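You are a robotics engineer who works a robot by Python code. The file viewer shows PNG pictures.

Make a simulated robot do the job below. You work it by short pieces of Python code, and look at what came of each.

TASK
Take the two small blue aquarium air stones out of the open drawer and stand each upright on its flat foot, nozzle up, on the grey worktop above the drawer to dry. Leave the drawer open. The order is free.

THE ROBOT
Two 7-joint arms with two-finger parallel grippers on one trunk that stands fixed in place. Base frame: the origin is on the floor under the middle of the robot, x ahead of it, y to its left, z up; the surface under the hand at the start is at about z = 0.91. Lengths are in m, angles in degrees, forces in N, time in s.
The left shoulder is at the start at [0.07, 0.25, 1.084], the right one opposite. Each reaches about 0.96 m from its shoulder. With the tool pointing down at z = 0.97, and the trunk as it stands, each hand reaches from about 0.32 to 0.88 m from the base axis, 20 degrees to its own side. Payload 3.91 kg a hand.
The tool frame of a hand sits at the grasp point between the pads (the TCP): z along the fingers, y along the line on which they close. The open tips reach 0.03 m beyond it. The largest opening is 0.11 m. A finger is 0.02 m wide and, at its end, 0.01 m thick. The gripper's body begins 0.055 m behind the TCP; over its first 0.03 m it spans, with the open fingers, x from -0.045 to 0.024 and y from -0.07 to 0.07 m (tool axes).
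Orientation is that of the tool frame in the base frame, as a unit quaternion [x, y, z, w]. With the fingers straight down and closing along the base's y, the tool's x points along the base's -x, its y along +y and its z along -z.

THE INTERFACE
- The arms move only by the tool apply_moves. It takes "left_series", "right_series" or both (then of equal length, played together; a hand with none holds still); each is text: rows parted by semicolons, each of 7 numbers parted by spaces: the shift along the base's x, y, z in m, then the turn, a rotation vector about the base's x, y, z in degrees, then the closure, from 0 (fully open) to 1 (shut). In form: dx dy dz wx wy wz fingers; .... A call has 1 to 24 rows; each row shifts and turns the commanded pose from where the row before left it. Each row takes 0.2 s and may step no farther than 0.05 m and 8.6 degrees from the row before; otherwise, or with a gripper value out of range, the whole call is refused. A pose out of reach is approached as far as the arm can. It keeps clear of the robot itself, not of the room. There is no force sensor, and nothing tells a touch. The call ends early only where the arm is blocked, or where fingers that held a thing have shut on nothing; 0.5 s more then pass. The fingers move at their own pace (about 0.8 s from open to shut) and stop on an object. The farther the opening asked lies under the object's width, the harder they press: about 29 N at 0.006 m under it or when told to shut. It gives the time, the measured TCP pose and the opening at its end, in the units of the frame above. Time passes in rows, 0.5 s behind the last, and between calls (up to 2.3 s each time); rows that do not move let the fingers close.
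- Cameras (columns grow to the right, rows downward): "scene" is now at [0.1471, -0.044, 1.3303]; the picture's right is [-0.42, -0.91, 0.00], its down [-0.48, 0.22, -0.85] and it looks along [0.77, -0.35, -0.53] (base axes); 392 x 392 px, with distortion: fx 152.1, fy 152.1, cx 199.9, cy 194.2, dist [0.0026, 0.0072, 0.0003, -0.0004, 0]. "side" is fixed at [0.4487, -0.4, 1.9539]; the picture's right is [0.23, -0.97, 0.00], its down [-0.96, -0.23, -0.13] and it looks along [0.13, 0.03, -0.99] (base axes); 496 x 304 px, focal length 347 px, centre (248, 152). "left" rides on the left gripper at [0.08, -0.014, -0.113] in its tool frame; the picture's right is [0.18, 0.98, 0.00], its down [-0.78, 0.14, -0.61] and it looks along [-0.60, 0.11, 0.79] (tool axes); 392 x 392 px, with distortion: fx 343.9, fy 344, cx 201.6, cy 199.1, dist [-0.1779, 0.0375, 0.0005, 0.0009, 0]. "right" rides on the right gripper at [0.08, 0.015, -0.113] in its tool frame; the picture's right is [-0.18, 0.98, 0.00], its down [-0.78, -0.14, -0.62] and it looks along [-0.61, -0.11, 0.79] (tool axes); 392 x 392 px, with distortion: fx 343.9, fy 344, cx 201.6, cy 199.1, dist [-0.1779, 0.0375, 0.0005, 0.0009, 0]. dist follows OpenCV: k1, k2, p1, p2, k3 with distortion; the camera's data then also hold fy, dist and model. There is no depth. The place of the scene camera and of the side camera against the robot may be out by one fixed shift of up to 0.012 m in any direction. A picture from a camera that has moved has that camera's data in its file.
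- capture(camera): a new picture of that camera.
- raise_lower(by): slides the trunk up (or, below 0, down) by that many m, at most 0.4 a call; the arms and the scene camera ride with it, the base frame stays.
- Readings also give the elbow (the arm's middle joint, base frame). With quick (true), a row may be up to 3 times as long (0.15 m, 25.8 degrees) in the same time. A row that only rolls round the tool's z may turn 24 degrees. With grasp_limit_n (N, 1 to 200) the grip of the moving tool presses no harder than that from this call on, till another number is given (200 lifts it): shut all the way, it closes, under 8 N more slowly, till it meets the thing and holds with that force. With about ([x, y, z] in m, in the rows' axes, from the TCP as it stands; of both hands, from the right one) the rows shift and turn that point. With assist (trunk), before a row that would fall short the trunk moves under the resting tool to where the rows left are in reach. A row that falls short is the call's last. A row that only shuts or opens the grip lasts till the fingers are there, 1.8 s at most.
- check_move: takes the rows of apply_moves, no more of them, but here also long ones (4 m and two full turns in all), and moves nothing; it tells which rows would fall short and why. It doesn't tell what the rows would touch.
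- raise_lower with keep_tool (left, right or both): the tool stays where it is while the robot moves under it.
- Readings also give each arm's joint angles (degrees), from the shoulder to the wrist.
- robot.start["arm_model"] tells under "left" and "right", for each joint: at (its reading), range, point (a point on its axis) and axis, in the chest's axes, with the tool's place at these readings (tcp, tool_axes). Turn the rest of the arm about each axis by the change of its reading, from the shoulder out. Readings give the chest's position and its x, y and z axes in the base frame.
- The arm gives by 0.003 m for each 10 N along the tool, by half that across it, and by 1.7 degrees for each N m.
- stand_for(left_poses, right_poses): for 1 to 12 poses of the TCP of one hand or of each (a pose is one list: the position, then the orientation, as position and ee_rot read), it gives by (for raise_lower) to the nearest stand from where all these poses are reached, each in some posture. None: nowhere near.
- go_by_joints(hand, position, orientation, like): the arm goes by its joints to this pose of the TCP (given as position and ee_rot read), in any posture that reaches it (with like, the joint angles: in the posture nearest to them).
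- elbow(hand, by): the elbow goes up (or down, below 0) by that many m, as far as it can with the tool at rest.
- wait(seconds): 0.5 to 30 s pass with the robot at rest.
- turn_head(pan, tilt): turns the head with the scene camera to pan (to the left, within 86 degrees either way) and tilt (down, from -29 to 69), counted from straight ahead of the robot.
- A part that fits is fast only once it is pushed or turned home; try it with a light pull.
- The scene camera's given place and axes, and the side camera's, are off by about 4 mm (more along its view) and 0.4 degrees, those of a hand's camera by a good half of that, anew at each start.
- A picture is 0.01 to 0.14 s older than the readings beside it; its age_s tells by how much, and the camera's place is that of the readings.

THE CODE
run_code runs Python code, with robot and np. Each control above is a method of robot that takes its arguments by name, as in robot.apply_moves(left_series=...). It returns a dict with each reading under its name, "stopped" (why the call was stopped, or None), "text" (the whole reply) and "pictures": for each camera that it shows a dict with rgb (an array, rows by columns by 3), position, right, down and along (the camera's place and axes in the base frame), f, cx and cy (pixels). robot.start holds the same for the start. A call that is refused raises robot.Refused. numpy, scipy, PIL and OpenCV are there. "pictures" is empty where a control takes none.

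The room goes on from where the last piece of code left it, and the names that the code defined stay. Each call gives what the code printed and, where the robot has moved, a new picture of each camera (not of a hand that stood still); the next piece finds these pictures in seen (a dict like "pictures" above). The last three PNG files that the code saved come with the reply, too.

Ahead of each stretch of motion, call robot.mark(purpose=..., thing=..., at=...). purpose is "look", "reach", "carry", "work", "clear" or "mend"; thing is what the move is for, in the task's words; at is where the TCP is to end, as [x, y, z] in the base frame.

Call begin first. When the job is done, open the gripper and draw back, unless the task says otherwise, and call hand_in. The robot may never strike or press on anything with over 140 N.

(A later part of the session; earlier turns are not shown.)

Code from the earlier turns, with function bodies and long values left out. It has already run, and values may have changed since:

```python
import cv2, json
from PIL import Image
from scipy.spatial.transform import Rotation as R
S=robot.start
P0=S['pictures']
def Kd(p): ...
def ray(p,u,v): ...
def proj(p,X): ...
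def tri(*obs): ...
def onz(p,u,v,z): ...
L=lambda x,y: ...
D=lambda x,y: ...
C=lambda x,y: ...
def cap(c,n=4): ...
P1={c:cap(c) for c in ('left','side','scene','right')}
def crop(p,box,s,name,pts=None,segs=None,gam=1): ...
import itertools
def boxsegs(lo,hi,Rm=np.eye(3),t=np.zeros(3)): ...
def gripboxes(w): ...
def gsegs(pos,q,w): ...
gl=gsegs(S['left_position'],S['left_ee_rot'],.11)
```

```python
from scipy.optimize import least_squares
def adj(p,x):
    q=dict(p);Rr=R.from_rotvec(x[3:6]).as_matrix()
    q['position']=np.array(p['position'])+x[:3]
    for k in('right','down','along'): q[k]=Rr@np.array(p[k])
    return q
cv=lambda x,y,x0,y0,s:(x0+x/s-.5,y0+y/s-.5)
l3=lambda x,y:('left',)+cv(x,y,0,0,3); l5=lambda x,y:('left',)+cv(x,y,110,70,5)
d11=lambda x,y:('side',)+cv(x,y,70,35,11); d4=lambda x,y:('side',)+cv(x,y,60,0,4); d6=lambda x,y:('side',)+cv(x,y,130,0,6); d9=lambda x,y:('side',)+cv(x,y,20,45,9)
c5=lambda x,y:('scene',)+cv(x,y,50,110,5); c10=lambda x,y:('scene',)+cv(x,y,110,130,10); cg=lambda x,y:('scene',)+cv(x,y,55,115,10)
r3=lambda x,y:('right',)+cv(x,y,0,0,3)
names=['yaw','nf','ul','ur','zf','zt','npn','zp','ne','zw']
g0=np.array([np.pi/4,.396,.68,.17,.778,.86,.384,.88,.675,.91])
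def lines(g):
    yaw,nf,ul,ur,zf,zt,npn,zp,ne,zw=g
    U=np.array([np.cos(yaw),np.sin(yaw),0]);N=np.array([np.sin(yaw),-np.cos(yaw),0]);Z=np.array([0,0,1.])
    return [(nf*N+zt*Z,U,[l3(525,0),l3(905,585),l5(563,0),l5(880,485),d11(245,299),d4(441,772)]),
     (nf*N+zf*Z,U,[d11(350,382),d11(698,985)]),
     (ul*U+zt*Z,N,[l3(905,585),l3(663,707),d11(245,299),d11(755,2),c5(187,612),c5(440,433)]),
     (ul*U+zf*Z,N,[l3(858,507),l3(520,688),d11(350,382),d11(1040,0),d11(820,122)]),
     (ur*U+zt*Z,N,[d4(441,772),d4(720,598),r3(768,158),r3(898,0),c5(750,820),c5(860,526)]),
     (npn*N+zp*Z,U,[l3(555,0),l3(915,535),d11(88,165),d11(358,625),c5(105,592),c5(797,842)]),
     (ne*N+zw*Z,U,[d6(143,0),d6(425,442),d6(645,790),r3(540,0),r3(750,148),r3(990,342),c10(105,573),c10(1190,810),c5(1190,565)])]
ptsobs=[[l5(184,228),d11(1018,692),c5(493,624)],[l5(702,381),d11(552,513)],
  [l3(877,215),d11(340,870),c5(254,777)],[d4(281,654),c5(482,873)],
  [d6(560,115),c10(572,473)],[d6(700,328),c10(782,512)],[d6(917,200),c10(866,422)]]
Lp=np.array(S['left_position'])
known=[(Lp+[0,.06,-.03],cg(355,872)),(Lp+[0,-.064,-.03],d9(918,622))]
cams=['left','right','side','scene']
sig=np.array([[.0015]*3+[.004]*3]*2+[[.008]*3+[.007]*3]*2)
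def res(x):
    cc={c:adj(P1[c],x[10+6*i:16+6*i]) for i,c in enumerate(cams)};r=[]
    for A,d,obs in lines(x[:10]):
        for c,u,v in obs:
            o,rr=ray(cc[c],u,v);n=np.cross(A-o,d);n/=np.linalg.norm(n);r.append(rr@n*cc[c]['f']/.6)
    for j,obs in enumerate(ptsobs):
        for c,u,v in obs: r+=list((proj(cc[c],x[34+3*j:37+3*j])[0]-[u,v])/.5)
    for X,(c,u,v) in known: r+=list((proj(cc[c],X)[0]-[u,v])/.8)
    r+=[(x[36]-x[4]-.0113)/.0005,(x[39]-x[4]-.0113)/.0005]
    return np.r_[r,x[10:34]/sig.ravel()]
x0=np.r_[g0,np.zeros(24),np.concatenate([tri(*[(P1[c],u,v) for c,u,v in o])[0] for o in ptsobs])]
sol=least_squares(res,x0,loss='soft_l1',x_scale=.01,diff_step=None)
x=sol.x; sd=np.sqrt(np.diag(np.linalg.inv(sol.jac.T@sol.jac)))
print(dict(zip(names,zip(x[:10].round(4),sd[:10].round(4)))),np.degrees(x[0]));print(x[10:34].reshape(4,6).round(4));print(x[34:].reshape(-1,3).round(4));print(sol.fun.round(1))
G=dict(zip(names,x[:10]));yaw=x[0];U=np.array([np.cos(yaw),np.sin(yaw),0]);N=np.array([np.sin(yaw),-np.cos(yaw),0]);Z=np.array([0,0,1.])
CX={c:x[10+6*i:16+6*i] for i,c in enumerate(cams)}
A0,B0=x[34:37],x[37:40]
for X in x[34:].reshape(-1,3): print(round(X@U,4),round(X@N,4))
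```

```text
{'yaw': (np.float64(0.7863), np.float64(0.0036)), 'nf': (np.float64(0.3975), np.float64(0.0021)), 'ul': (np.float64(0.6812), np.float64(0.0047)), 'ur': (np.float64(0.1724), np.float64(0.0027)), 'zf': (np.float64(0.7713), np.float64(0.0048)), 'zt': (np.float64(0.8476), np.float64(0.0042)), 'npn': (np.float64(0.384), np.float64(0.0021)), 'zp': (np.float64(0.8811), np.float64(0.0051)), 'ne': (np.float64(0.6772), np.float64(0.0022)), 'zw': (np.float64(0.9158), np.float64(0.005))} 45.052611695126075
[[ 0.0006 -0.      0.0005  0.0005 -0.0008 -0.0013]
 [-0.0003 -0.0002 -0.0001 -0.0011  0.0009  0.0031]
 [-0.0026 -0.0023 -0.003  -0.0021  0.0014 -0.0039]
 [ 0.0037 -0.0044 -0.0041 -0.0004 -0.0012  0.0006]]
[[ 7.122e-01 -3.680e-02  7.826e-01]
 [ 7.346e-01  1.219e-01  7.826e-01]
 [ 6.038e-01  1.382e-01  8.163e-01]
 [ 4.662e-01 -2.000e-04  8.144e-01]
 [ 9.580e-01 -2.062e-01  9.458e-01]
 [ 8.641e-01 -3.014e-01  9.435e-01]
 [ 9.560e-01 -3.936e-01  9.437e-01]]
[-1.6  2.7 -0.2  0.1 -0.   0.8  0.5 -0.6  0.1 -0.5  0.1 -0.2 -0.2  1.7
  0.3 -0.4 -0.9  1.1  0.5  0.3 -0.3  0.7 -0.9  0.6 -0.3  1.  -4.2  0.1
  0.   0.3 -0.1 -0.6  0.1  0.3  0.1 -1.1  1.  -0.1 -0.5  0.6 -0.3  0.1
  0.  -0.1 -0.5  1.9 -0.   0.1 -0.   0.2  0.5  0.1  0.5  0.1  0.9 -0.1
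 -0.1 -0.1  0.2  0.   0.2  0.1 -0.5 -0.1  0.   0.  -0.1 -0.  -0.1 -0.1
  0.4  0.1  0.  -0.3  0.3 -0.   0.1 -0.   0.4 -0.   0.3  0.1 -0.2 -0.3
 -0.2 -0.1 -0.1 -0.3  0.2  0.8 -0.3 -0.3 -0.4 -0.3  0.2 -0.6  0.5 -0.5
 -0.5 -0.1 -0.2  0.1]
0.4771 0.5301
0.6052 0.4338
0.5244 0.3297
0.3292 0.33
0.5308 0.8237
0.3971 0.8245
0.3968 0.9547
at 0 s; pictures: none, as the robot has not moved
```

```python
from scipy import ndimage as ndi
from scipy.spatial import ConvexHull
TH=np.linspace(0,2*np.pi,48,endpoint=False)
def cylpts(c,a,r,l0,l1):
    e=np.cross(a,[0.3,0.2,1.]);e/=np.linalg.norm(e);f=np.cross(a,e)
    ring=r*(np.outer(np.cos(TH),e)+np.outer(np.sin(TH),f))
    return np.r_[c+a*l0+ring,c+a*l1+ring]
def sdist(p,X,q):
    h=ConvexHull(proj(p,X)).equations
    return (q@h[:,:2].T+h[:,2]).max(1)
def contours(p,c,s=4):
    u,v=proj(p,c)[0];d=np.linalg.norm(c-p['position']);w=int(.04/d*p['f'])+3
    x0,y0=max(0,int(u)-w),max(0,int(v)-w)
    im=p['rgb'][y0:int(v)+w,x0:int(u)+w].astype(np.float32)
    im=cv2.resize(im,None,fx=s,fy=s,interpolation=cv2.INTER_CUBIC)
    sm=im.sum(2)+30
    bl=(im[...,2]-im[...,0])/sm; gr=(im[...,1]-np.maximum(im[...,0],im[...,2]))/sm
    out=[]
    for m,lo in((bl,.06),(gr,.05)):
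        lab,n=ndi.label(m>lo)
        if n==0: out.append(np.zeros((0,2)));continue
        cen=np.array(ndi.center_of_mass(m>lo,lab,range(1,n+1)));sz=ndi.sum(m>lo,lab,range(1,n+1))
        dd=np.hypot(cen[:,1]/s+x0-u,cen[:,0]/s+y0-v);k=np.argmin(dd+1e3*(sz<(s*p['f']/d*.003)**2))+1
        ring=ndi.binary_dilation(lab==k,iterations=4*s)&~ndi.binary_dilation(lab==k,iterations=2*s)
        th=.42*np.median(m[lab==k])+.58*np.median(m[ring])
        l2,_=ndi.label(m>th);k2=np.bincount(l2[lab==k]).argmax()
        cs=max(cv2.findContours((l2==k2).astype(np.uint8),cv2.RETR_EXTERNAL,cv2.CHAIN_APPROX_NONE)[0],key=len)[:,0]
        out.append(((cs+.5)/s-.5+[x0,y0])[::s])
    return out
def axis(az,el=0): return np.array([np.cos(az)*np.cos(el),np.sin(az)*np.cos(el),np.sin(el)])
def fitstone(ps,c,az,dims=(.0113,.025,.012),fixz=None,fixd=False,el=0):
    cons=[contours(p,np.array(c)) for p in ps]
    def rs(x):
        r=[];a=axis(x[3],el)
        for p,(b,g) in zip(ps,cons):
            if len(g): 
                dm=np.linalg.norm(b[:,None]-g[None],axis=2);b2=b[dm.min(1)>2];g2=g[dm.min(0)>2]
            else: b2,g2=b,g
            r+=list(sdist(p,cylpts(x[:3],a,x[4],-x[5]/2,x[5]/2),b2))
            if len(g2): r+=list(sdist(p,cylpts(x[:3],a,x[7],x[5]/2,x[5]/2+x[6]),g2))
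        if fixz is not None: r+=[(x[2]-fixz)*1e4]*20
        r+=list((x[4:7]-dims)*(1e4 if fixd else 1e2))*(20 if fixd else 1)
        return np.array(r)
    s=least_squares(rs,np.r_[c,np.radians(az),dims,.0024],loss='soft_l1',f_scale=.5,x_scale=[.01]*3+[1]+[.01]*4)
    x=s.x;print('c',x[:3].round(4),'az',round(np.degrees(x[3]),1),'dims',x[4:].round(4),'rms',s.fun.std().round(2));return x
def stonesegs(x,el=0):
    a=axis(x[3],el);sg=[]
    for P in (cylpts(x[:3],a,x[4],-x[5]/2,x[5]/2),cylpts(x[:3],a,x[7],x[5]/2,x[5]/2+x[6])):
        for o in(0,48): sg+=[(P[o+i],P[o+(i+2)%48]) for i in range(0,48,2)]
    return sg
pl=adj(P1['left'],CX['left']);pd=adj(P1['side'],CX['side'])
xa=fitstone([pl],A0,8,fixz=.7826);fitstone([pd],A0,8,fixz=.7826);fitstone([pl,pd],A0,8)
xb=fitstone([pl],B0,-118,fixz=.7826);fitstone([pd],B0,-118,fixz=.7826);fitstone([pl,pd],B0,-118)
crop(pl,(125,90,275,170),8,'a.png',segs=stonesegs(xa)+stonesegs(xb))
# arm model
AM=S['arm_model'];CH=np.array(S['chest position']);CA=np.array(S['chest axes']).T
def fk(h,q,dz=0):
    m=AM[h];Rm=np.eye(3);t=np.zeros(3);pts=[]
    for i in range(7):
        p=np.array(m['point'][i]);a=np.array(m['axis'][i]);pts.append(Rm@p+t)
        Ri=R.from_rotvec(a/np.linalg.norm(a)*np.radians(q[i]-m['at'][i])).as_matrix()
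        t=t+Rm@(p-Ri@p);Rm=Rm@Ri
    T=Rm@np.array(m['tcp'])+t
    return CA@T+CH+[0,0,dz],CA@Rm@np.array(m['tool_axes']).T,np.array(pts)@CA.T+CH+[0,0,dz]
def ik(h,p,Rm,q0,dz=0,wm=.0003):
    rg=np.array(AM[h]['range']);q0=np.clip(q0,rg[:,0]+1,rg[:,1]-1)
    def f(q):
        a,b,_=fk(h,q,dz);return np.r_[(a-p)*10,R.from_matrix(b@Rm.T).as_rotvec()*2,(q-q0)*wm]
    s=least_squares(f,q0,bounds=(rg[:,0],rg[:,1]));return s.x,np.linalg.norm(s.fun[:6])/10
print(fk('left',S['left_joint angles'])[0])
```

```text
c [ 0.7122 -0.0363  0.7826] az 8.2 dims [0.0114 0.0225 0.0145 0.0032] rms 0.18
c [ 0.7124 -0.0364  0.7826] az 9.8 dims [0.0108 0.0234 0.012  0.0024] rms 0.16
c [ 0.7124 -0.0363  0.7822] az 8.2 dims [0.0114 0.0226 0.0145 0.0032] rms 0.21
c [0.7348 0.122  0.7826] az -117.1 dims [0.0113 0.0221 0.0151 0.0029] rms 0.2
c [0.7342 0.1221 0.7826] az -121.0 dims [0.0107 0.0231 0.012  0.0024] rms 0.14
c [0.7338 0.1215 0.7845] az -117.1 dims [0.0112 0.0221 0.015  0.0029] rms 0.23
[0.57345203 0.02005298 1.12765998]
at 0 s; pictures: a.png
```

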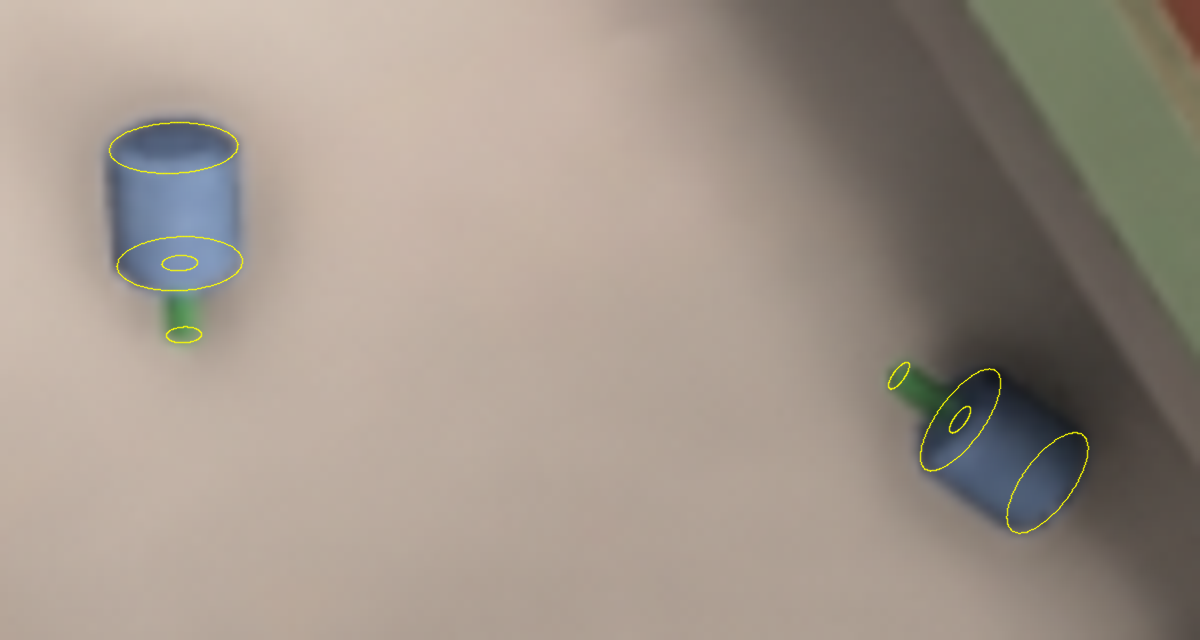

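```python
def Rg(az,t,flip=1,phi=0):
    a=axis(np.radians(az));t=np.radians(t);z=-np.cos(t)*Z-np.sin(t)*a;x=flip*(-np.cos(t)*a+np.sin(t)*Z)
    return R.from_rotvec(a*np.radians(phi)).as_matrix()@np.stack([x,np.cross(z,x),z],1)
def Rp(az,t,flip=1):
    a=axis(np.radians(az));t=np.radians(t);z=np.cos(t)*a-np.sin(t)*Z;x=-flip*(np.sin(t)*a+np.cos(t)*Z)
    return np.stack([x,np.cross(z,x),z],1)
def tcp_for(c,az,t,low=.009,sh=.002,flip=1):
    Rm=Rg(az,t,flip);tt=np.radians(t);s=.03-(low-.01*np.sin(tt))/np.cos(tt)
    return c+sh*axis(np.radians(az))-s*Rm[:,2],Rm
pose=lambda p,Rm:list(map(float,p))+list(map(float,R.from_matrix(Rm).as_quat()))
def rowtxt(rows): return '; '.join(' '.join('%.5f'%v for v in r) for r in rows)
def longrows(p,Rm,wps):
    rows=[]
    for w in wps:
        rows.append(np.r_[w[0]-p,R.from_matrix(w[1]@Rm.T).as_rotvec(degrees=True),0.5]);p,Rm=w[:2]
    return rows
st={h:(np.array(S[h+'_position']),R.from_quat(S[h+'_ee_rot']).as_matrix()) for h in('left','right')}
for t in(10,15,20,25):
    p,Rm=tcp_for(xa[:3],8.2,t)
    for h in('left','right'):
      for dz in(0,-.06):
        q,e=ik(h,p,Rm,S[h+'_joint angles'],dz,wm=.00003);print(t,h,dz,q.round(),round(e,4),fk(h,q,dz)[2][3].round(3))
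    print(robot.check_move(left_series=rowtxt(longrows(*st['left'],[(p+[-.02,0,.1],Rm),(p,Rm)])))['text'])
```

```text
10 left 0 [ 79.  -4. -82.  38.  84. -94.  50.] 0.0 [0.462 0.2   1.015]
10 left -0.06 [ 84.  -3. -80.  40.  86. -98.  52.] 0.0 [0.467 0.207 0.985]
10 right 0 [  88.    4. -103.   48.  -77.   87. -146.] 0.0 [ 0.47  -0.262  1.064]
10 right -0.06 [  92.    5. -102.   50.  -75.   91. -145.] 0.0 [ 0.47  -0.269  1.037]
every row is in reach
15 left 0 [ 80.  -9. -81.  27.  86. -97.  44.] 0.0 [0.458 0.17  1.019]
15 left -0.06 [  84.   -7.  -79.   31.   88. -101.   47.] 0.0 [0.463 0.182 0.988]
15 right 0 [  87.    1. -103.   39.  -75.   92. -151.] 0.0 [ 0.47  -0.236  1.056]
15 right -0.06 [  91.    2. -102.   42.  -73.   96. -149.] 0.0 [ 0.471 -0.245  1.03 ]
every row is in reach
20 left 0 [  82.  -18.  -82.    6.   89. -100.   33.] 0.0021 [0.441 0.107 1.033]
20 left -0.06 [  85.  -14.  -78.   16.   88. -105.   39.] 0.0 [0.453 0.136 0.996]
20 right 0 [  85.   -4. -103.   28.  -73.   98. -157.] 0.0 [ 0.466 -0.201  1.046]
20 right -0.06 [  90.   -2. -102.   32.  -71.  102. -154.] 0.0 [ 0.469 -0.213  1.02 ]
every row is in reach
25 left 0 [  81.  -17.  -84.    6.   94. -101.   32.] 0.0139 [0.443 0.112 1.031]
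25 left -0.06 [  86.  -18.  -80.    6.   92. -107.   33.] 0.0096 [0.445 0.111 1.002]
25 right 0 [  83.  -14. -111.    6.  -67.  105. -168.] 0.0032 [ 0.449 -0.133  1.03 ]
25 right -0.06 [  88.  -11. -102.   14.  -73.  109. -163.] 0.0 [ 0.459 -0.156  1.005]
left hand would fall short: row 2 (row 2: joint 4 at its end (1 is at the shoulder); short by 0.057 m and 0.0 degrees; no clear posture reaches the last pose from here; it does with the tool turned by [4.0, -30.0, 0.0] degrees about the base axes; with assist the robot looks for a place from which the rows are in reach)
at 0 s; pictures: scene, side
```

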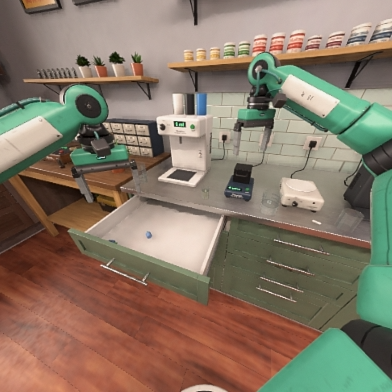

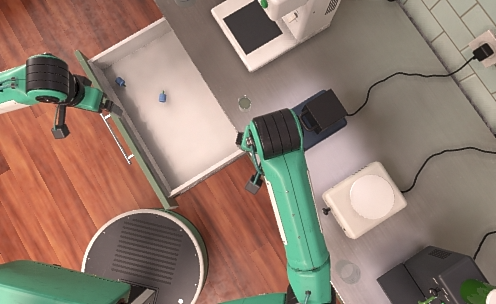

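```python
from scipy.interpolate import PchipInterpolator
from scipy.spatial.transform import Slerp
cur={h:[st[h][0].copy(),st[h][1].copy(),0.] for h in st}; last=S
cl=lambda w:1-w/.11
def path(h,wps,v=.04,w=7.5,nmin=2):
    W=[tuple(cur[h])]+list(wps)
    d=[max(np.linalg.norm(b[0]-a[0])/v,np.degrees(R.from_matrix(b[1]@a[1].T).magnitude())/w,1e-3) for a,b in zip(W,W[1:])]
    s=np.r_[0,np.cumsum(d)]
    fp=PchipInterpolator(s,np.array([k[0] for k in W]));fr=Slerp(s,R.from_matrix([k[1] for k in W]))
    n=max(nmin,int(np.ceil(s[-1]+1.4)))
    sp=np.minimum(1,np.minimum(np.arange(n)+1,n-np.arange(n))/2.2);ss=np.minimum(np.cumsum(sp)/sp.sum()*s[-1],s[-1])
    return [(fp(k),fr(k).as_matrix(),float(np.interp(k,s,[k[2] for k in W]))) for k in ss]
def torows(h,ps):
    p,Rm,_=cur[h];rows=[]
    for a,b,g in ps:
        rows.append(np.r_[a-p,R.from_matrix(b@Rm.T).as_rotvec(degrees=True),g]);p,Rm=a,b
    return rows
def go(h,ps,**kw):
    global last
    rows=torows(h,ps)
    last=robot.apply_moves(**{h+'_series':rowtxt(rows)},**kw)
    cur[h]=[ps[-1][0].copy(),ps[-1][1].copy(),ps[-1][2]]
    print(last['text'])
    print('err',(np.array(last[h+'_position'])-cur[h][0]).round(4),(R.from_quat(last[h+'_ee_rot'])*R.from_matrix(cur[h][1]).inv()).as_rotvec(degrees=True).round(2))
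    return last
def chk(h,ps): print(robot.check_move(**{h+'_series':rowtxt(torows(h,ps))})['text'])
pA,RA=tcp_for(xa[:3],8.2,15,low=.008)
pre=pA+[0,0,.045]
ps=path('left',[(pre+[-.012,.004,.06],Rg(7.5,13.5),cl(.05)),(pre,RA,cl(.046))])
print(len(ps),pre);chk('left',ps)
robot.mark(purpose='reach',thing='air stone in the middle of the drawer',at=list(map(float,pA)))
r1=go('left',ps)
```

```text
10 [ 0.7204286  -0.03511511  0.85116597]
every row is in reach
time: 3.2
left_position: [0.7187, -0.033, 0.8516]
left_ee_rot: [-0.07, 0.989, -0.012, -0.131]
left_width: 0.0459
left_joint angles: [86.3, -4.8, -90.0, 34.7, 99.0, -96.8, 48.1]
left_elbow: [0.4673, 0.1948, 1.0591]
right_position: [0.5584, -0.425, 1.1982]
right_ee_rot: [0.0, 1.0, 0.001, 0.0]
right_width: 0.1101
right_joint angles: [127.9, 56.8, -98.0, 84.3, -71.0, 115.4, -149.6]
right_elbow: [0.2583, -0.5715, 1.2289]
left joints allow a turn about the tool's z of: [220.0, -120.0]
trunk travel left (down, up): [-0.519, 0.421]
chest position: [0.0052, -0.0021, 1.0849]
chest axes: [[1.0, 0.0, -0.0044], [0.0, 1.0, 0.0016], [0.0044, -0.0016, 1.0]]
head pan, tilt: [-24.7, 31.8]
err [-0.0017  0.0021  0.0004] [-0.32  0.07 -0.06]
at 3 s; pictures: scene, left, side
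```

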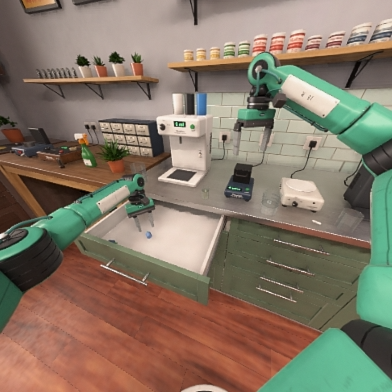

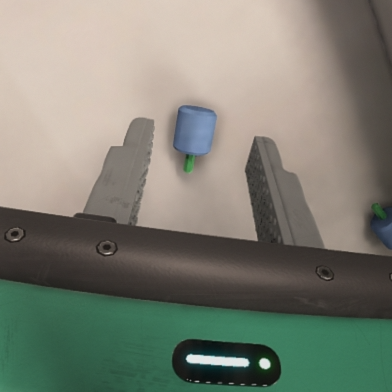

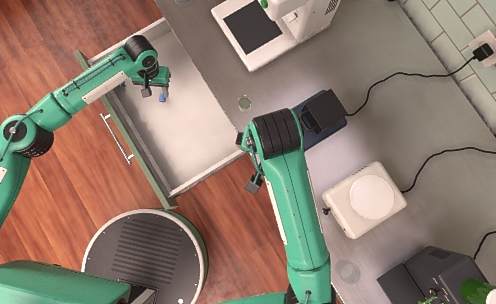

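```python
P2={c:cap(c) for c in('left','scene','side')}
rd=robot.capture(camera='left');print(rd['text'])
print({k:v for k,v in P2['left'].items() if k!='rgb'})
xa2=fitstone([P1['left'],P2['left']],A0,8)
fitstone([pl,P2['left']],A0,8)
for z in(.779,.783,.787):
    fitstone([P2['left']],A0,8,fixz=z);fitstone([P1['left']],A0,8,fixz=z)
gl=gsegs(r1['left_position'],r1['left_ee_rot'],r1['left_width'])
crop(P2['left'],(90,80,392,260),4,'a.png',segs=stonesegs(xa2)+gl[:24])
crop(adj(P2['scene'],CX['scene']),(115,185,175,250),16,'b.png',segs=gl[:24]+gl[48:60],pts=[xa2[:3]])
crop(adj(P2['side'],CX['side']),(110,45,190,115),14,'c.png',segs=gl[:24]+gl[48:60],pts=[xa2[:3]])
```

```text
taken
{'position': array([ 0.6741, -0.0545,  0.9829]), 'right': array([-0.3105,  0.9498,  0.0398]), 'down': array([0.8795, 0.2712, 0.3912]), 'along': array([ 0.3607,  0.1565, -0.9195]), 'f': 343.9, 'cx': 201.6, 'cy': 199.1, 'fy': 344.0, 'dist': array([-0.1779,  0.0375,  0.0005,  0.0009,  0.    ]), 'model': 'radial', 'age_s': 0.037}
c [ 0.7132 -0.0376  0.7745] az 8.2 dims [0.0117 0.0251 0.0144 0.0029] rms 0.56
c [ 0.7129 -0.0377  0.7766] az 8.2 dims [0.0116 0.0249 0.0142 0.0029] rms 0.65
c [ 0.7124 -0.038   0.779 ] az 8.2 dims [0.0115 0.0246 0.014  0.0029] rms 0.37
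c [ 0.7127 -0.0365  0.779 ] az 8.3 dims [0.0114 0.0226 0.0146 0.0033] rms 0.18
c [ 0.7116 -0.0383  0.783 ] az 8.2 dims [0.0113 0.0241 0.0137 0.0028] rms 0.37
c [ 0.7108 -0.0361  0.783 ] az 8.3 dims [0.0113 0.0224 0.0144 0.0032] rms 0.18
c [ 0.7109 -0.0386  0.787 ] az 8.2 dims [0.0111 0.0236 0.0135 0.0027] rms 0.37
c [ 0.7089 -0.0358  0.787 ] az 8.3 dims [0.0112 0.0222 0.0143 0.0032] rms 0.18
at 3 s; pictures: a.png, b.png, c.png
```

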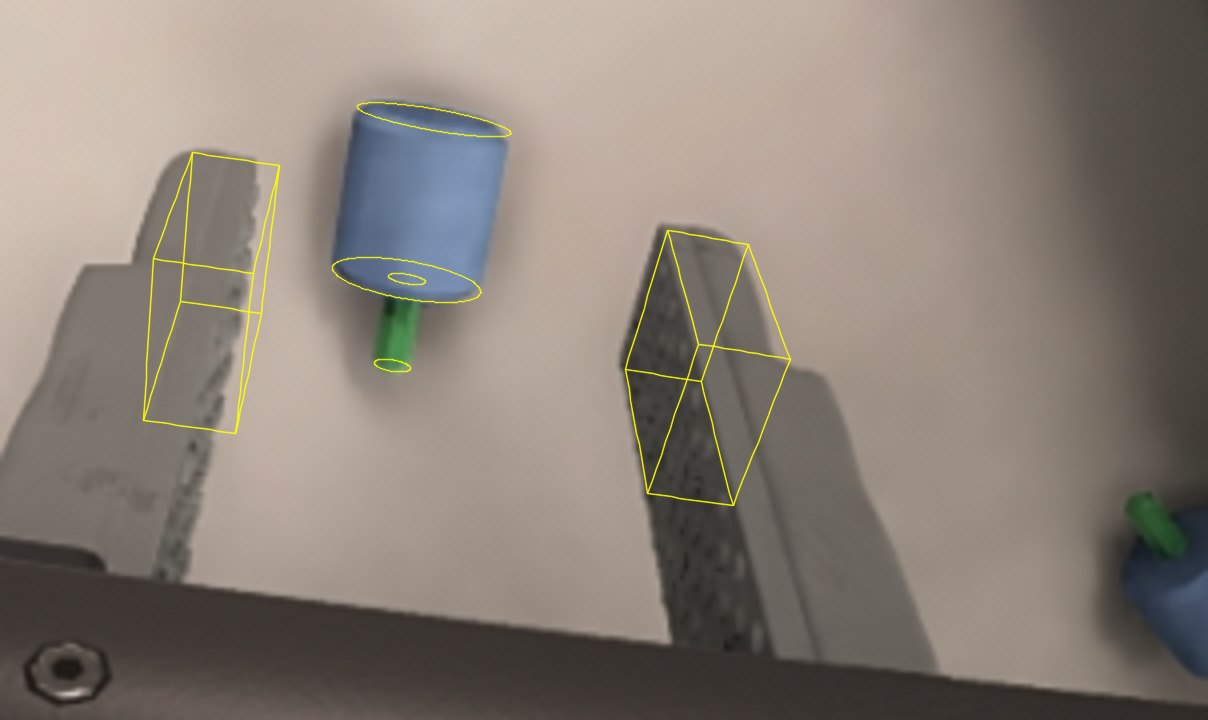

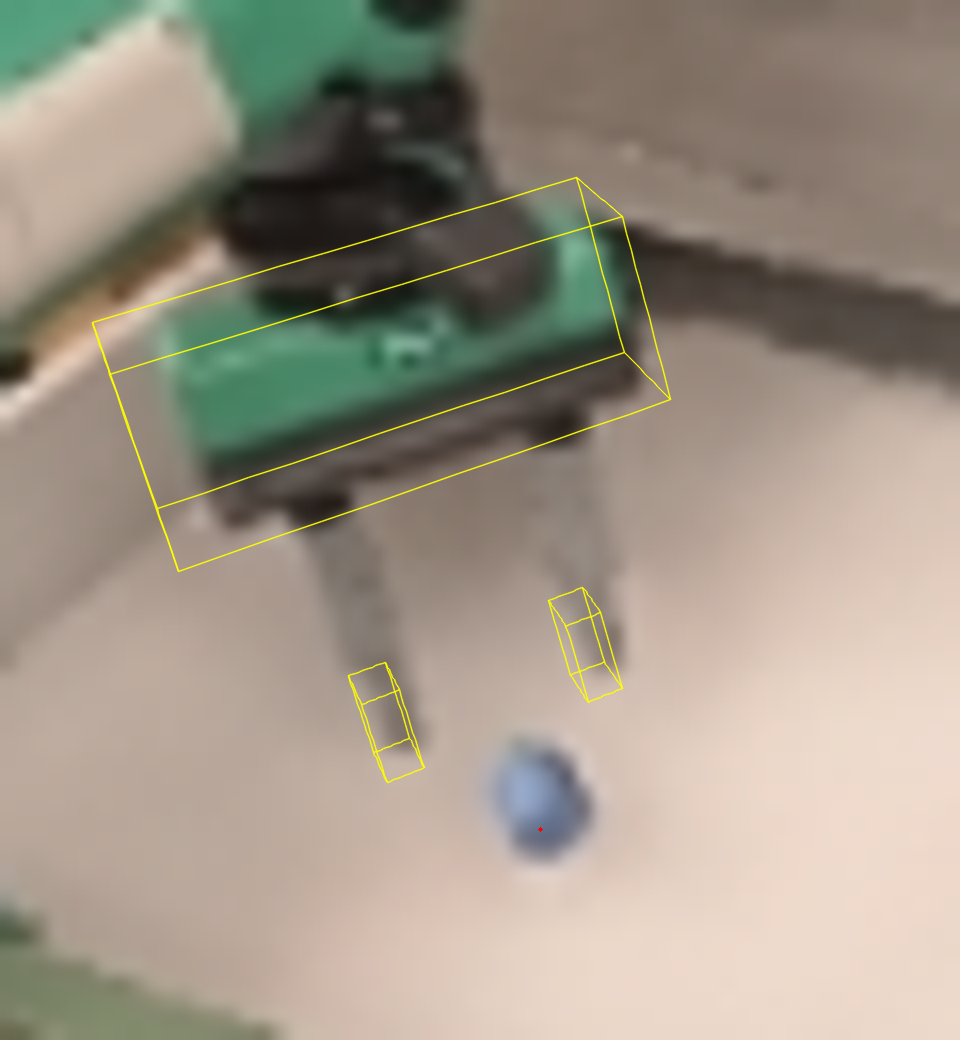

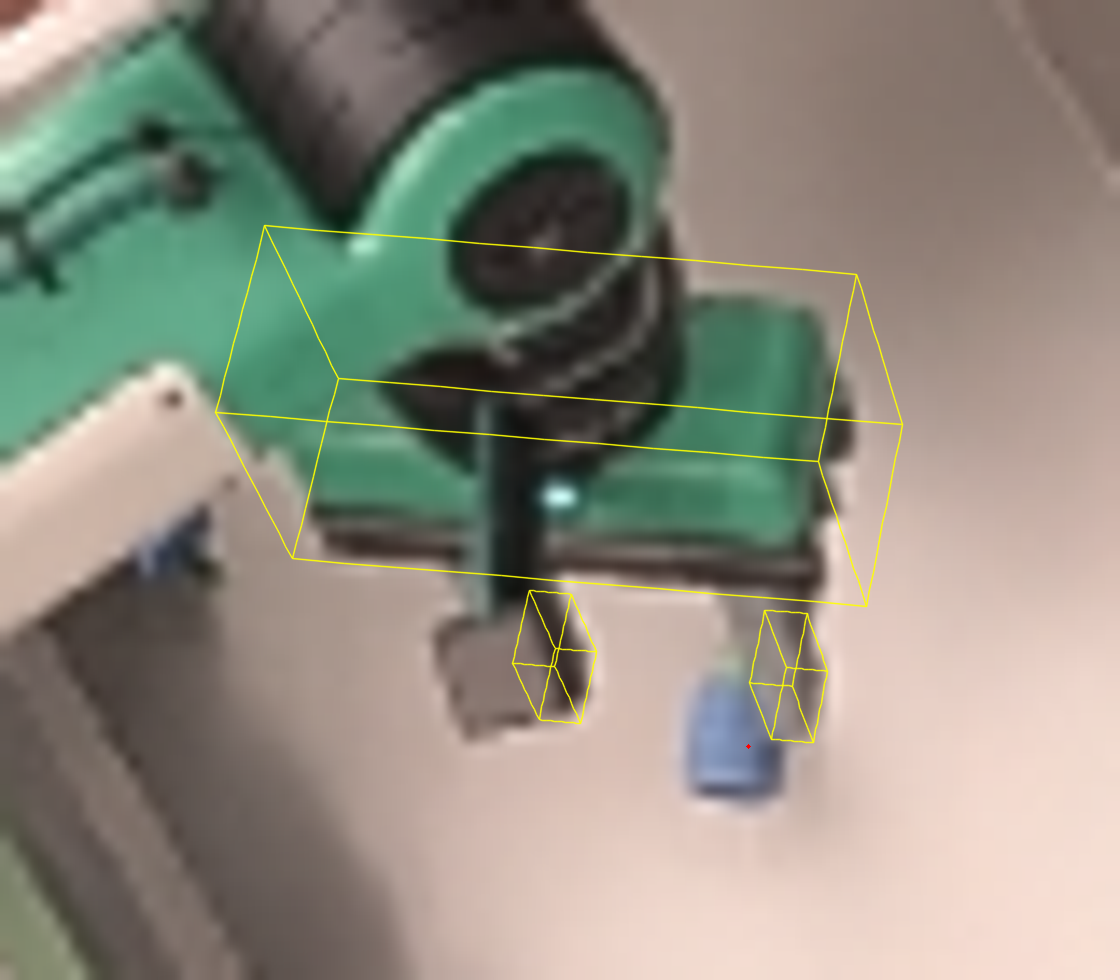

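```python
def adjh(p,x):
    M=np.stack([p['right'],p['down'],p['along']],1);return adj(p,np.r_[M@x[:3],M@x[3:6]])
def cen(p,X,az):
    import io,contextlib
    with contextlib.redirect_stdout(io.StringIO()): s=fitstone([p],X,az,fixz=X[2])
    return tuple(proj(p,s[:3])[0])
m4=lambda x,y:('left2',)+cv(x,y,90,80,4)
po=[[('left',)+cen(P1['left'],A0,8),('left2',)+cen(P2['left'],A0,8),('side',)+cen(P1['side'],A0,8),('scene',)+cv(541,800,115,185,16)],
    [('left',)+cen(P1['left'],B0,-117),('side',)+cen(P1['side'],B0,-117)],
    [('left',)+cv(898,375,125,90,8),m4(1141,506)]]+ptsobs[2:]
TL1=(np.array(S['left_position']),R.from_quat(S['left_ee_rot']).as_matrix());TL2=(np.array(r1['left_position']),R.from_quat(r1['left_ee_rot']).as_matrix())
led=[(TL1,('left',224,362)),(TL1,cg(468,426)),(TL2,('scene',)+cv(402,348,115,185,16)),(TL2,('side',)+cv(560,497,110,45,14))]
kn=[(TL1,[.01,-.055,.03],l3(256,332)),(TL1,[.01,.055,.03],l3(955,442)),(TL2,[.01,-.023,.03],m4(257,158)),(TL2,[.01,.023,.03],m4(662,224))]
n0=34+3*len(po)
def camset(x):
    return {'left':adjh(P1['left'],x[10:16]),'left2':adj(adjh(P2['left'],x[10:16]),x[n0+3:n0+9]),'right':adjh(P1['right'],x[16:22]),'side':adj(P1['side'],x[22:28]),'scene':adj(P1['scene'],x[28:34])}
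def res2(x):
    cc=camset(x);r=[]
    for A,d,obs in lines(x[:10]):
        for c,u,v in obs:
            o,rr=ray(cc[c],u,v);n=np.cross(A-o,d);n/=np.linalg.norm(n);r.append(rr@n*cc[c]['f']/.6)
    for j,obs in enumerate(po):
        for c,u,v in obs: r+=list((proj(cc[c],x[34+3*j:37+3*j])[0]-[u,v])/(.3 if j<2 else .5))
    for T,X,(c,u,v) in kn: r+=list((proj(cc[c],T[0]+T[1]@X)[0]-[u,v])/2.5)
    for T,(c,u,v) in led: r+=list((proj(cc[c],T[0]+T[1]@x[n0:n0+3])[0]-[u,v])/(4 if c=='left' else .3))
    r+=[(x[k]-x[4]-.0115)/.0004 for k in(36,39,42)]+[(x[n0]-.022)/.002]
    return np.r_[r,x[10:34]/sig.ravel(),x[n0+3:n0+6]/.0005,x[n0+6:]/.002]
x0=np.r_[g0,np.zeros(24),A0,B0,B0+[-.012,-.023,0],x[40:55],[.022,0,-.08],np.zeros(6)]
sol=least_squares(res2,x0,loss='soft_l1',x_scale=.01);y=sol.x;sd=np.sqrt(np.diag(np.linalg.inv(sol.jac.T@sol.jac)))
for k in range(10):print(names[k],y[k].round(4),sd[k].round(4))
print(y[10:34].reshape(4,6).round(4));print(y[34:43].round(4),y[n0:].round(4));print(sol.fun.round(1))
```

```text
yaw 0.7861 0.0035
nf 0.3971 0.0019
ul 0.6835 0.0026
ur 0.1725 0.0026
zf 0.7666 0.0022
zt 0.8436 0.0024
npn 0.3832 0.0022
zp 0.8729 0.0046
ne 0.678 0.0021
zw 0.9091 0.0039
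[[-0.0002  0.0008  0.0002  0.0014  0.0002  0.002 ]
 [-0.0005 -0.0005 -0.0001  0.0014 -0.0001 -0.0042]
 [-0.0042  0.0027  0.0006 -0.0072  0.0007 -0.0054]
 [ 0.0008 -0.0011 -0.0063 -0.0019  0.0006  0.    ]]
[ 0.713  -0.0366  0.7781  0.7358  0.1232  0.7781  0.7243  0.0996  0.778 ] [ 0.0218  0.0002 -0.0851 -0.0001  0.0008  0.      0.0017  0.0001  0.0006]
[-1.5  2.7 -0.1  0.1  0.1  0.4  0.7 -0.7 -0.  -0.4  0.2 -0.2  0.3  2.2
  0.2 -0.2 -0.8  1.1  0.5  0.3 -0.3  0.5 -1.   0.9 -0.1  2.4 -3.1 -0.1
 -0.3  0.1 -0.3 -0.5  0.1  0.2  0.2 -1.1  0.9 -0.3 -0.5  0.8 -0.4 -0.1
  0.2  0.2  0.7  0.7 -0.5  0.5  0.1 -0.1  0.1 -0.2 -0.2  0.5  0.1 -0.2
  0.8  0.1  0.8  0.2  1.6 -0.2 -0.2 -0.1  0.2  0.   0.2  0.2 -0.6 -0.1
  0.1  0.1 -0.2 -0.  -0.1 -0.1  0.3  0.1 -0.1 -0.1 -0.9  0.4  1.3 -0.
 -0.2 -0.2 -1.  -0.  -0.2 -0.3  1.3  1.6 -3.1 -0.2  0.1  0.  -0.1 -0.1
 -0.1  0.6  0.1  0.4  0.   0.5 -0.3 -0.3 -0.1  0.4 -0.  -1.1 -0.5  0.3
  0.1 -1.   0.1 -0.8  0.1 -0.1 -0.8 -0.3  0.1  0.  -0.1  1.6  0.   0.8
  0.   0.3]
at 3 s; pictures: none, as the robot has not moved
```

```python
G=dict(zip(names,y[:10]));yaw=y[0];U=np.array([np.cos(yaw),np.sin(yaw),0]);N=np.array([np.sin(yaw),-np.cos(yaw),0])
CX={c:y[10+6*i:16+6*i] for i,c in enumerate(cams)}
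A1=np.array([.7128,-.0371,.778]);B1=y[37:40].copy()
def sync(h): cur[h][0]=np.array(last[h+'_position'])
def meas(h): return np.array(last[h+'_position']),R.from_quat(last[h+'_ee_rot']).as_matrix()
pA,RA=tcp_for(A1,8.2,15,low=.008,sh=.003)
sync('left')
ps=path('left',[(pA,RA,cl(.046))],v=.02)
ps+=[(pA,RA,1.)]
print(pA,len(ps))
r2=go('left',ps,grasp_limit_n=14)
```

```text
[ 0.72201925 -0.03577149  0.80156597] 5
time: 5.7
left_position: [0.7229, -0.0373, 0.8015]
left_ee_rot: [-0.072, 0.989, -0.012, -0.132]
left_width: 0.0227
left_joint angles: [82.2, -8.1, -90.2, 27.8, 96.3, -94.1, 44.1]
left_elbow: [0.461, 0.1763, 1.0293]
right_position: [0.5584, -0.4252, 1.1982]
right_ee_rot: [0.0, 1.0, 0.001, 0.0]
right_width: 0.1101
right_joint angles: [127.9, 56.8, -98.0, 84.3, -71.0, 115.4, -149.6]
right_elbow: [0.2595, -0.5755, 1.2266]
left joints allow a turn about the tool's z of: [210.0, -130.0]
trunk travel left (down, up): [-0.519, 0.421]
chest position: [0.0052, -0.0023, 1.0849]
chest axes: [[1.0, 0.0, -0.0044], [0.0, 1.0, 0.0018], [0.0044, -0.0018, 1.0]]
head pan, tilt: [-24.7, 31.8]
err [ 0.0009 -0.0015 -0.0001] [-0.3   0.18  0.16]
at 6 s; pictures: scene, left, side
```

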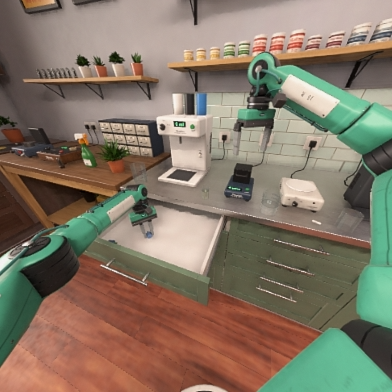

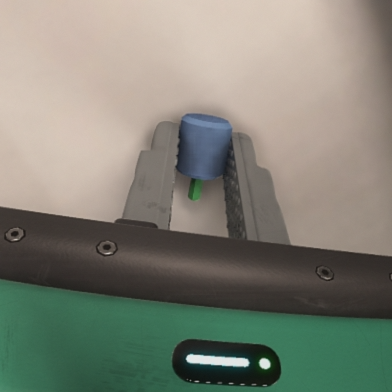

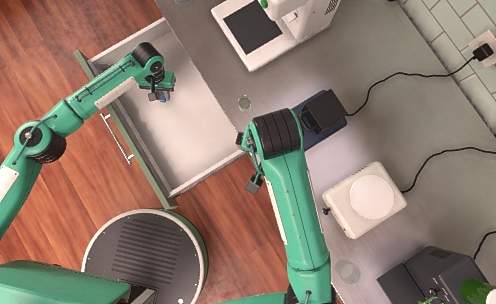

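```python
P3=cap('left');p3=adjh(P3,CX['left'])
for z in(.774,.778,.782):
    fitstone([adjh(P2['left'],CX['left'])],A1,8,fixz=z);fitstone([p3],A1,8,fixz=z)
xa3=fitstone([p3],A1,8,fixz=.778)
T=meas('left');cA=T[1].T@(xa3[:3]-T[0]);aA=T[1].T@axis(xa3[3]);print(cA,aA)
crop(p3,(110,90,300,250),6,'a.png',segs=stonesegs(xa3)+gsegs(last['left_position'],last['left_ee_rot'],last['left_width'])[:24])
W=lambda u,n,z:u*U+n*N+z*Z
# room boxes in (u,n,z)
ENV={'floor':((G['ur'],G['nf'],.7),(G['ul'],.9,G['zf'])),'front':((G['ur'],G['npn'],.7),(G['ul'],G['nf'],G['zt']+.003)),
 'panel':((.13,G['npn']-.02,.7),(.735,G['npn'],G['zp']+.005)),'lwall':((G['ul'],G['npn'],.7),(G['ul']+.014,.9,G['zt']+.003)),'rwall':((G['ur']-.014,G['npn'],.7),(G['ur'],.9,G['zt']+.003)),
 'top':((-1,G['ne'],.87),(.76,1.3,G['zw'])),'dispbase':((.35,.80,.9),(.595,1.15,.94)),'disp':((.35,.82,1.08),(.595,1.15,1.35)),'vial':((.255,.72,.9),(.30,.765,.975)),'flask':((.63,.72,.9),(.73,.82,1.06))}
def boxpts(lo,hi,st=.006):
    g=np.stack(np.meshgrid(*[np.linspace(a,b,max(2,int((b-a)/st)+1)) for a,b in zip(lo,hi)],indexing='ij'),-1).reshape(-1,3)
    return g[(np.isclose(g,lo)|np.isclose(g,hi)).any(1)]
def handpts(h,w):
    b=gripboxes(w);sy=-1 if h=='left' else 1
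    return {'fing':np.concatenate([boxpts(*k,st=.005) for k in b[:4]]),'body':np.r_[boxpts((-.024,-.058,-.11),(.024,.058,-.057)),boxpts((-.045,-.018,-.11),(-.024,.018,-.06))],
     'cam':boxpts((.068,sy*.016-.02,-.148),(.112,sy*.016+.02,-.103)),'wrist':np.concatenate([cylpts(np.zeros(3),Z,.045,-.11,-.14),cylpts(np.zeros(3),Z,.065,-.16,-.2),cylpts(np.zeros(3),Z,.06,-.22,-.25)])}
def clear(h,p,Rm,w,hp=None):
    out={}
    for k,P in (hp or handpts(h,w)).items():
        X=(P@Rm.T+p)@np.stack([U,N,Z],1)
        for e,(lo,hi) in ENV.items():
            d=np.maximum(np.array(lo)-X,X-np.array(hi));out[k,e]=float((np.linalg.norm(np.maximum(d,0),axis=1)+np.minimum(d.max(1),0)).min())
    return out
def show(h,ps,w,q=None):
    q=np.array(last[h+'_joint angles']) if q is None else q
    for p,Rm,g in ps:
        c=sorted(clear(h,p,Rm,w).items(),key=lambda k:k[1])[:3];q,e=ik(h,p,Rm,q)
        print(p.round(3),[(a+'/'+b,round(v,3)) for (a,b),v in c],q.round(),round(e,3))
    return q
RPA=Rp(-45,15);print('axis at place',RPA@aA)
spotA=W(.52,.728,G['zw']+.0125);pPA=spotA-RPA@cA
mid=lambda Ra,Rb,f:Slerp([0,1],R.from_matrix([Ra,Rb]))(f).as_matrix()
psA=path('left',[(pA+[0,0,.05],mid(RA,RPA,.06),1),(W(.5,.59,.945),mid(RA,RPA,.55),1),(pPA+[0,0,.03]-.03*N,mid(RA,RPA,.93),1),(pPA+[0,0,.018],RPA,1)])
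show('left',psA+[(pPA,RPA,1)],.023);chk('left',psA+[(pPA,RPA,1)])
crop(adj(seen['side'],CX['side']),(130,0,330,170),5,'b.png',pts=[spotA,W(.42,.735,.91)],segs=sum([boxsegs(*ENV[k],np.stack([U,N,Z],1)) for k in('dispbase','vial','flask')],[]))
```

```text
c [ 0.7139 -0.0375  0.774 ] az 8.1 dims [0.0118 0.0252 0.0143 0.0029] rms 0.38
c [ 0.7129 -0.037   0.774 ] az 7.8 dims [0.0121 0.0248 0.0145 0.0028] rms 1.31
c [ 0.7131 -0.0378  0.778 ] az 8.0 dims [0.0116 0.0247 0.0141 0.0029] rms 0.38
c [ 0.712  -0.0375  0.778 ] az 7.8 dims [0.0118 0.0242 0.0142 0.0028] rms 1.31
c [ 0.7124 -0.0381  0.782 ] az 8.0 dims [0.0113 0.0243 0.0138 0.0028] rms 0.38
c [ 0.7112 -0.038   0.782 ] az 7.8 dims [0.0114 0.0236 0.0138 0.0027] rms 1.31
c [ 0.712  -0.0375  0.778 ] az 7.8 dims [0.0118 0.0242 0.0142 0.0028] rms 1.31
[0.00422393 0.00150958 0.02549714] [-0.9648753  -0.00928914 -0.26254401]
axis at place [-0.00930488 -0.00383196  0.99994937]
[ 0.722 -0.036  0.821] [('fing/floor', 0.023), ('body/top', 0.069), ('wrist/top', 0.082)] [ 84.  -6. -90.  32.  96. -94.  45.] 0.0
[ 0.722 -0.036  0.853] [('fing/floor', 0.054), ('body/top', 0.077), ('wrist/top', 0.101)] [ 86.  -3. -89.  40.  95. -92.  48.] 0.0
[ 0.724 -0.037  0.873] [('fing/floor', 0.074), ('body/top', 0.086), ('body/panel', 0.107)] [ 87.   1. -89.  49.  93. -88.  49.] 0.0
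[ 0.728 -0.039  0.891] [('fing/floor', 0.092), ('body/top', 0.097), ('fing/top', 0.109)] [ 89.   4. -88.  55.  91. -84.  49.] 0.0
[ 0.735 -0.043  0.907] [('fing/top', 0.1), ('fing/floor', 0.106), ('body/top', 0.108)] [ 90.   6. -88.  59.  88. -79.  49.] 0.0
[ 0.743 -0.047  0.92 ] [('fing/top', 0.09), ('body/top', 0.118), ('fing/floor', 0.119)] [ 90.   8. -88.  63.  85. -74.  48.] 0.0
[ 0.752 -0.052  0.931] [('fing/top', 0.078), ('cam/panel', 0.12), ('body/top', 0.126)] [ 90.   9. -88.  65.  82. -69.  46.] 0.0
[ 0.762 -0.058  0.939] [('fing/top', 0.067), ('cam/panel', 0.115), ('body/top', 0.131)] [ 90.  10. -87.  67.  78. -64.  45.] 0.0
[ 0.771 -0.063  0.945] [('fing/top', 0.059), ('cam/panel', 0.108), ('cam/front', 0.128)] [ 90.  11. -87.  69.  74. -58.  44.] 0.0
[ 0.782 -0.069  0.95 ] [('fing/top', 0.052), ('cam/panel', 0.104), ('cam/front', 0.121)] [ 89.  12. -87.  70.  70. -52.  42.] 0.0
[ 0.793 -0.076  0.955] [('fing/top', 0.046), ('cam/panel', 0.102), ('cam/front', 0.117)] [ 88.  12. -87.  70.  67. -46.  40.] 0.0
[ 0.807 -0.084  0.958] [('fing/top', 0.037), ('cam/panel', 0.098), ('fing/flask', 0.114)] [ 87.  12. -87.  69.  64. -39.  38.] 0.0
[ 0.821 -0.093  0.961] [('fing/top', 0.029), ('cam/panel', 0.099), ('fing/flask', 0.102)] [ 85.  11. -87.  66.  61. -32.  34.] 0.0
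[ 0.837 -0.105  0.962] [('fing/top', 0.031), ('body/top', 0.089), ('fing/flask', 0.092)] [ 84.   9. -87.  62.  61. -24.  29.] 0.0
[ 0.855 -0.12   0.957] [('fing/top', 0.029), ('body/top', 0.066), ('fing/dispbase', 0.08)] [ 83.   6. -89.  55.  65. -15.  21.] 0.0
[ 0.865 -0.131  0.95 ] [('fing/top', 0.024), ('body/top', 0.048), ('fing/dispbase', 0.065)] [ 83.   3. -91.  50.  76.  -9.  11.] 0.0
[ 0.865 -0.131  0.932] [('fing/top', 0.006), ('body/top', 0.038), ('fing/dispbase', 0.064)] [ 82.   3. -92.  49.  77.  -8.   9.] 0.0
every row is in reach
at 6 s; pictures: scene, side, a.png, b.png
```

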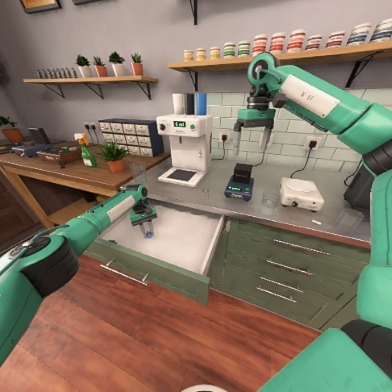

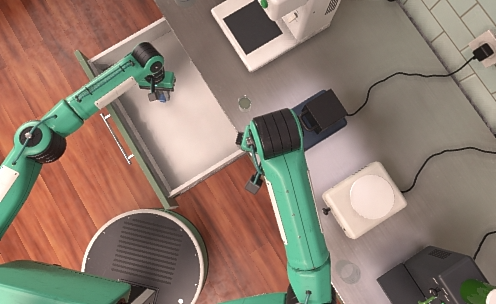

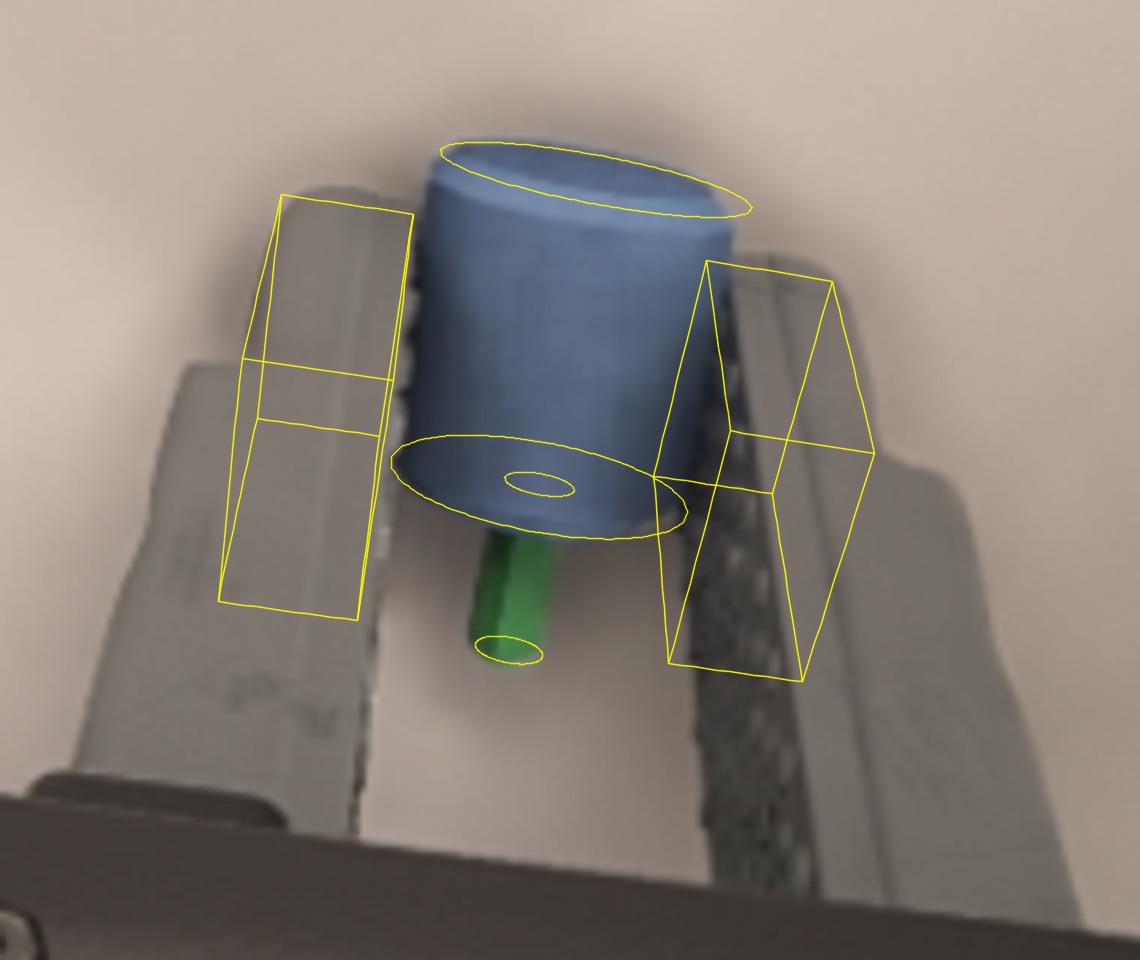

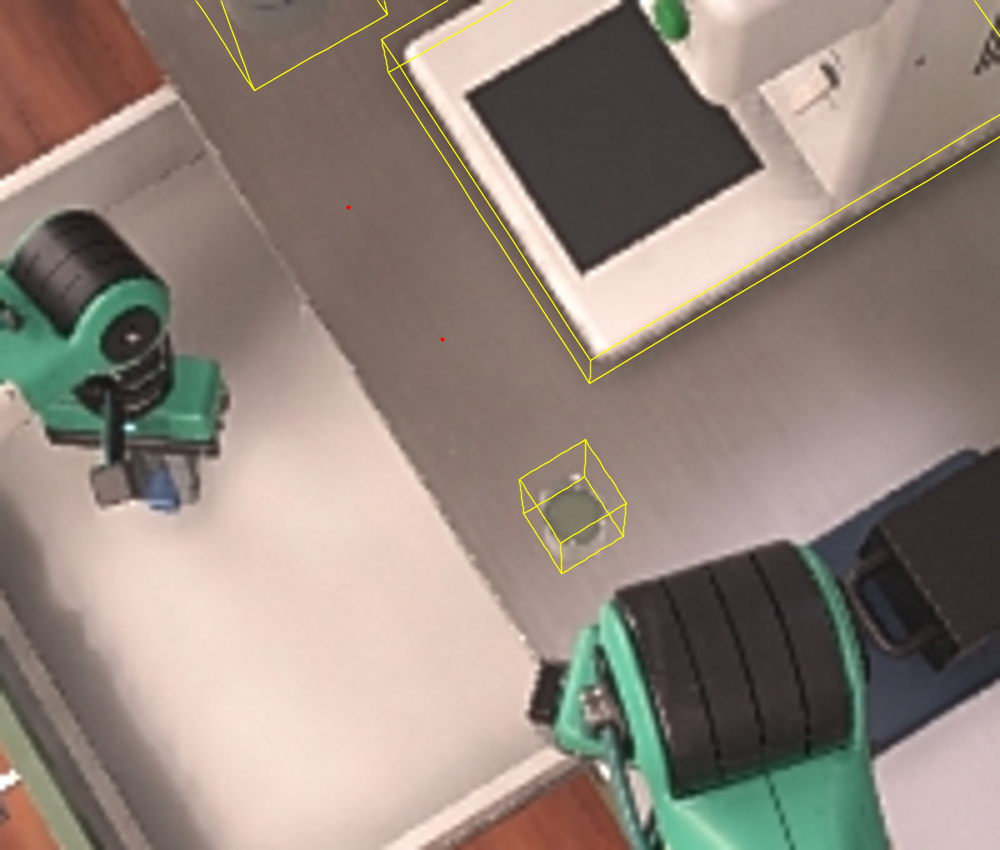

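```python
RPA=Rp(-52,15);spotA=W(.52,.733,G['zw']+.0125);pPA=spotA-RPA@cA
psA=path('left',[(pA+[0,0,.05],mid(RA,RPA,.06),1),(W(.5,.59,.945),mid(RA,RPA,.55),1),(pPA+[0,0,.028]-.03*N,mid(RA,RPA,.93),1),(pPA+[0,0,.014],RPA,1)])
show('left',psA[-4:]+[(pPA,RPA,1)],.023);chk('left',psA+[(pPA,RPA,1)])
robot.mark(purpose='carry',thing='first air stone, to stand upright on the worktop',at=list(map(float,pPA)))
r3_=go('left',psA)
```

```text
[ 0.826 -0.095  0.959] [('fing/top', 0.025), ('fing/flask', 0.1), ('cam/panel', 0.1)] [ 82.  10. -80.  62.  72. -33.  15.] 0.0
[ 0.843 -0.106  0.96 ] [('fing/top', 0.029), ('body/top', 0.081), ('fing/flask', 0.091)] [ 79.   8. -77.  57.  78. -26.   1.] 0.0
[ 0.86  -0.122  0.955] [('fing/top', 0.026), ('body/top', 0.055), ('fing/dispbase', 0.073)] [ 76.   3. -70.  49.  88. -24. -21.] 0.0
[ 0.87  -0.132  0.946] [('fing/top', 0.02), ('body/top', 0.036), ('fing/dispbase', 0.057)] [ 73.  -1. -64.  42.  94. -24. -37.] 0.0
[ 0.87  -0.132  0.932] [('fing/top', 0.006), ('body/top', 0.027), ('fing/dispbase', 0.057)] [ 72.  -1. -63.  42.  95. -23. -39.] 0.0
every row is in reach
time: 10.0
left_position: [0.8716, -0.1331, 0.9471]
left_ee_rot: [0.349, 0.714, -0.268, 0.544]
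left_width: 0.0227
left_joint angles: [74.8, 0.4, -67.7, 43.6, 97.9, -22.4, -35.6]
left_elbow: [0.4584, 0.2358, 0.9882]
right_position: [0.5583, -0.4253, 1.1982]
right_ee_rot: [0.0, 1.0, 0.001, 0.0]
right_width: 0.1101
right_joint angles: [127.9, 56.8, -98.0, 84.3, -71.0, 115.4, -149.6]
right_elbow: [0.2578, -0.5763, 1.2265]
left joints allow a turn about the tool's z of: [130.0, -240.0]
trunk travel left (down, up): [-0.519, 0.421]
chest position: [0.0053, -0.0021, 1.0847]
chest axes: [[1.0, 0.0, -0.0044], [0.0, 1.0, 0.0017], [0.0044, -0.0017, 1.0]]
head pan, tilt: [-24.7, 31.8]
err [ 0.0012 -0.0007  0.0008] [ 0.14  0.32 -0.23]
at 10 s; pictures: scene, left, side
```

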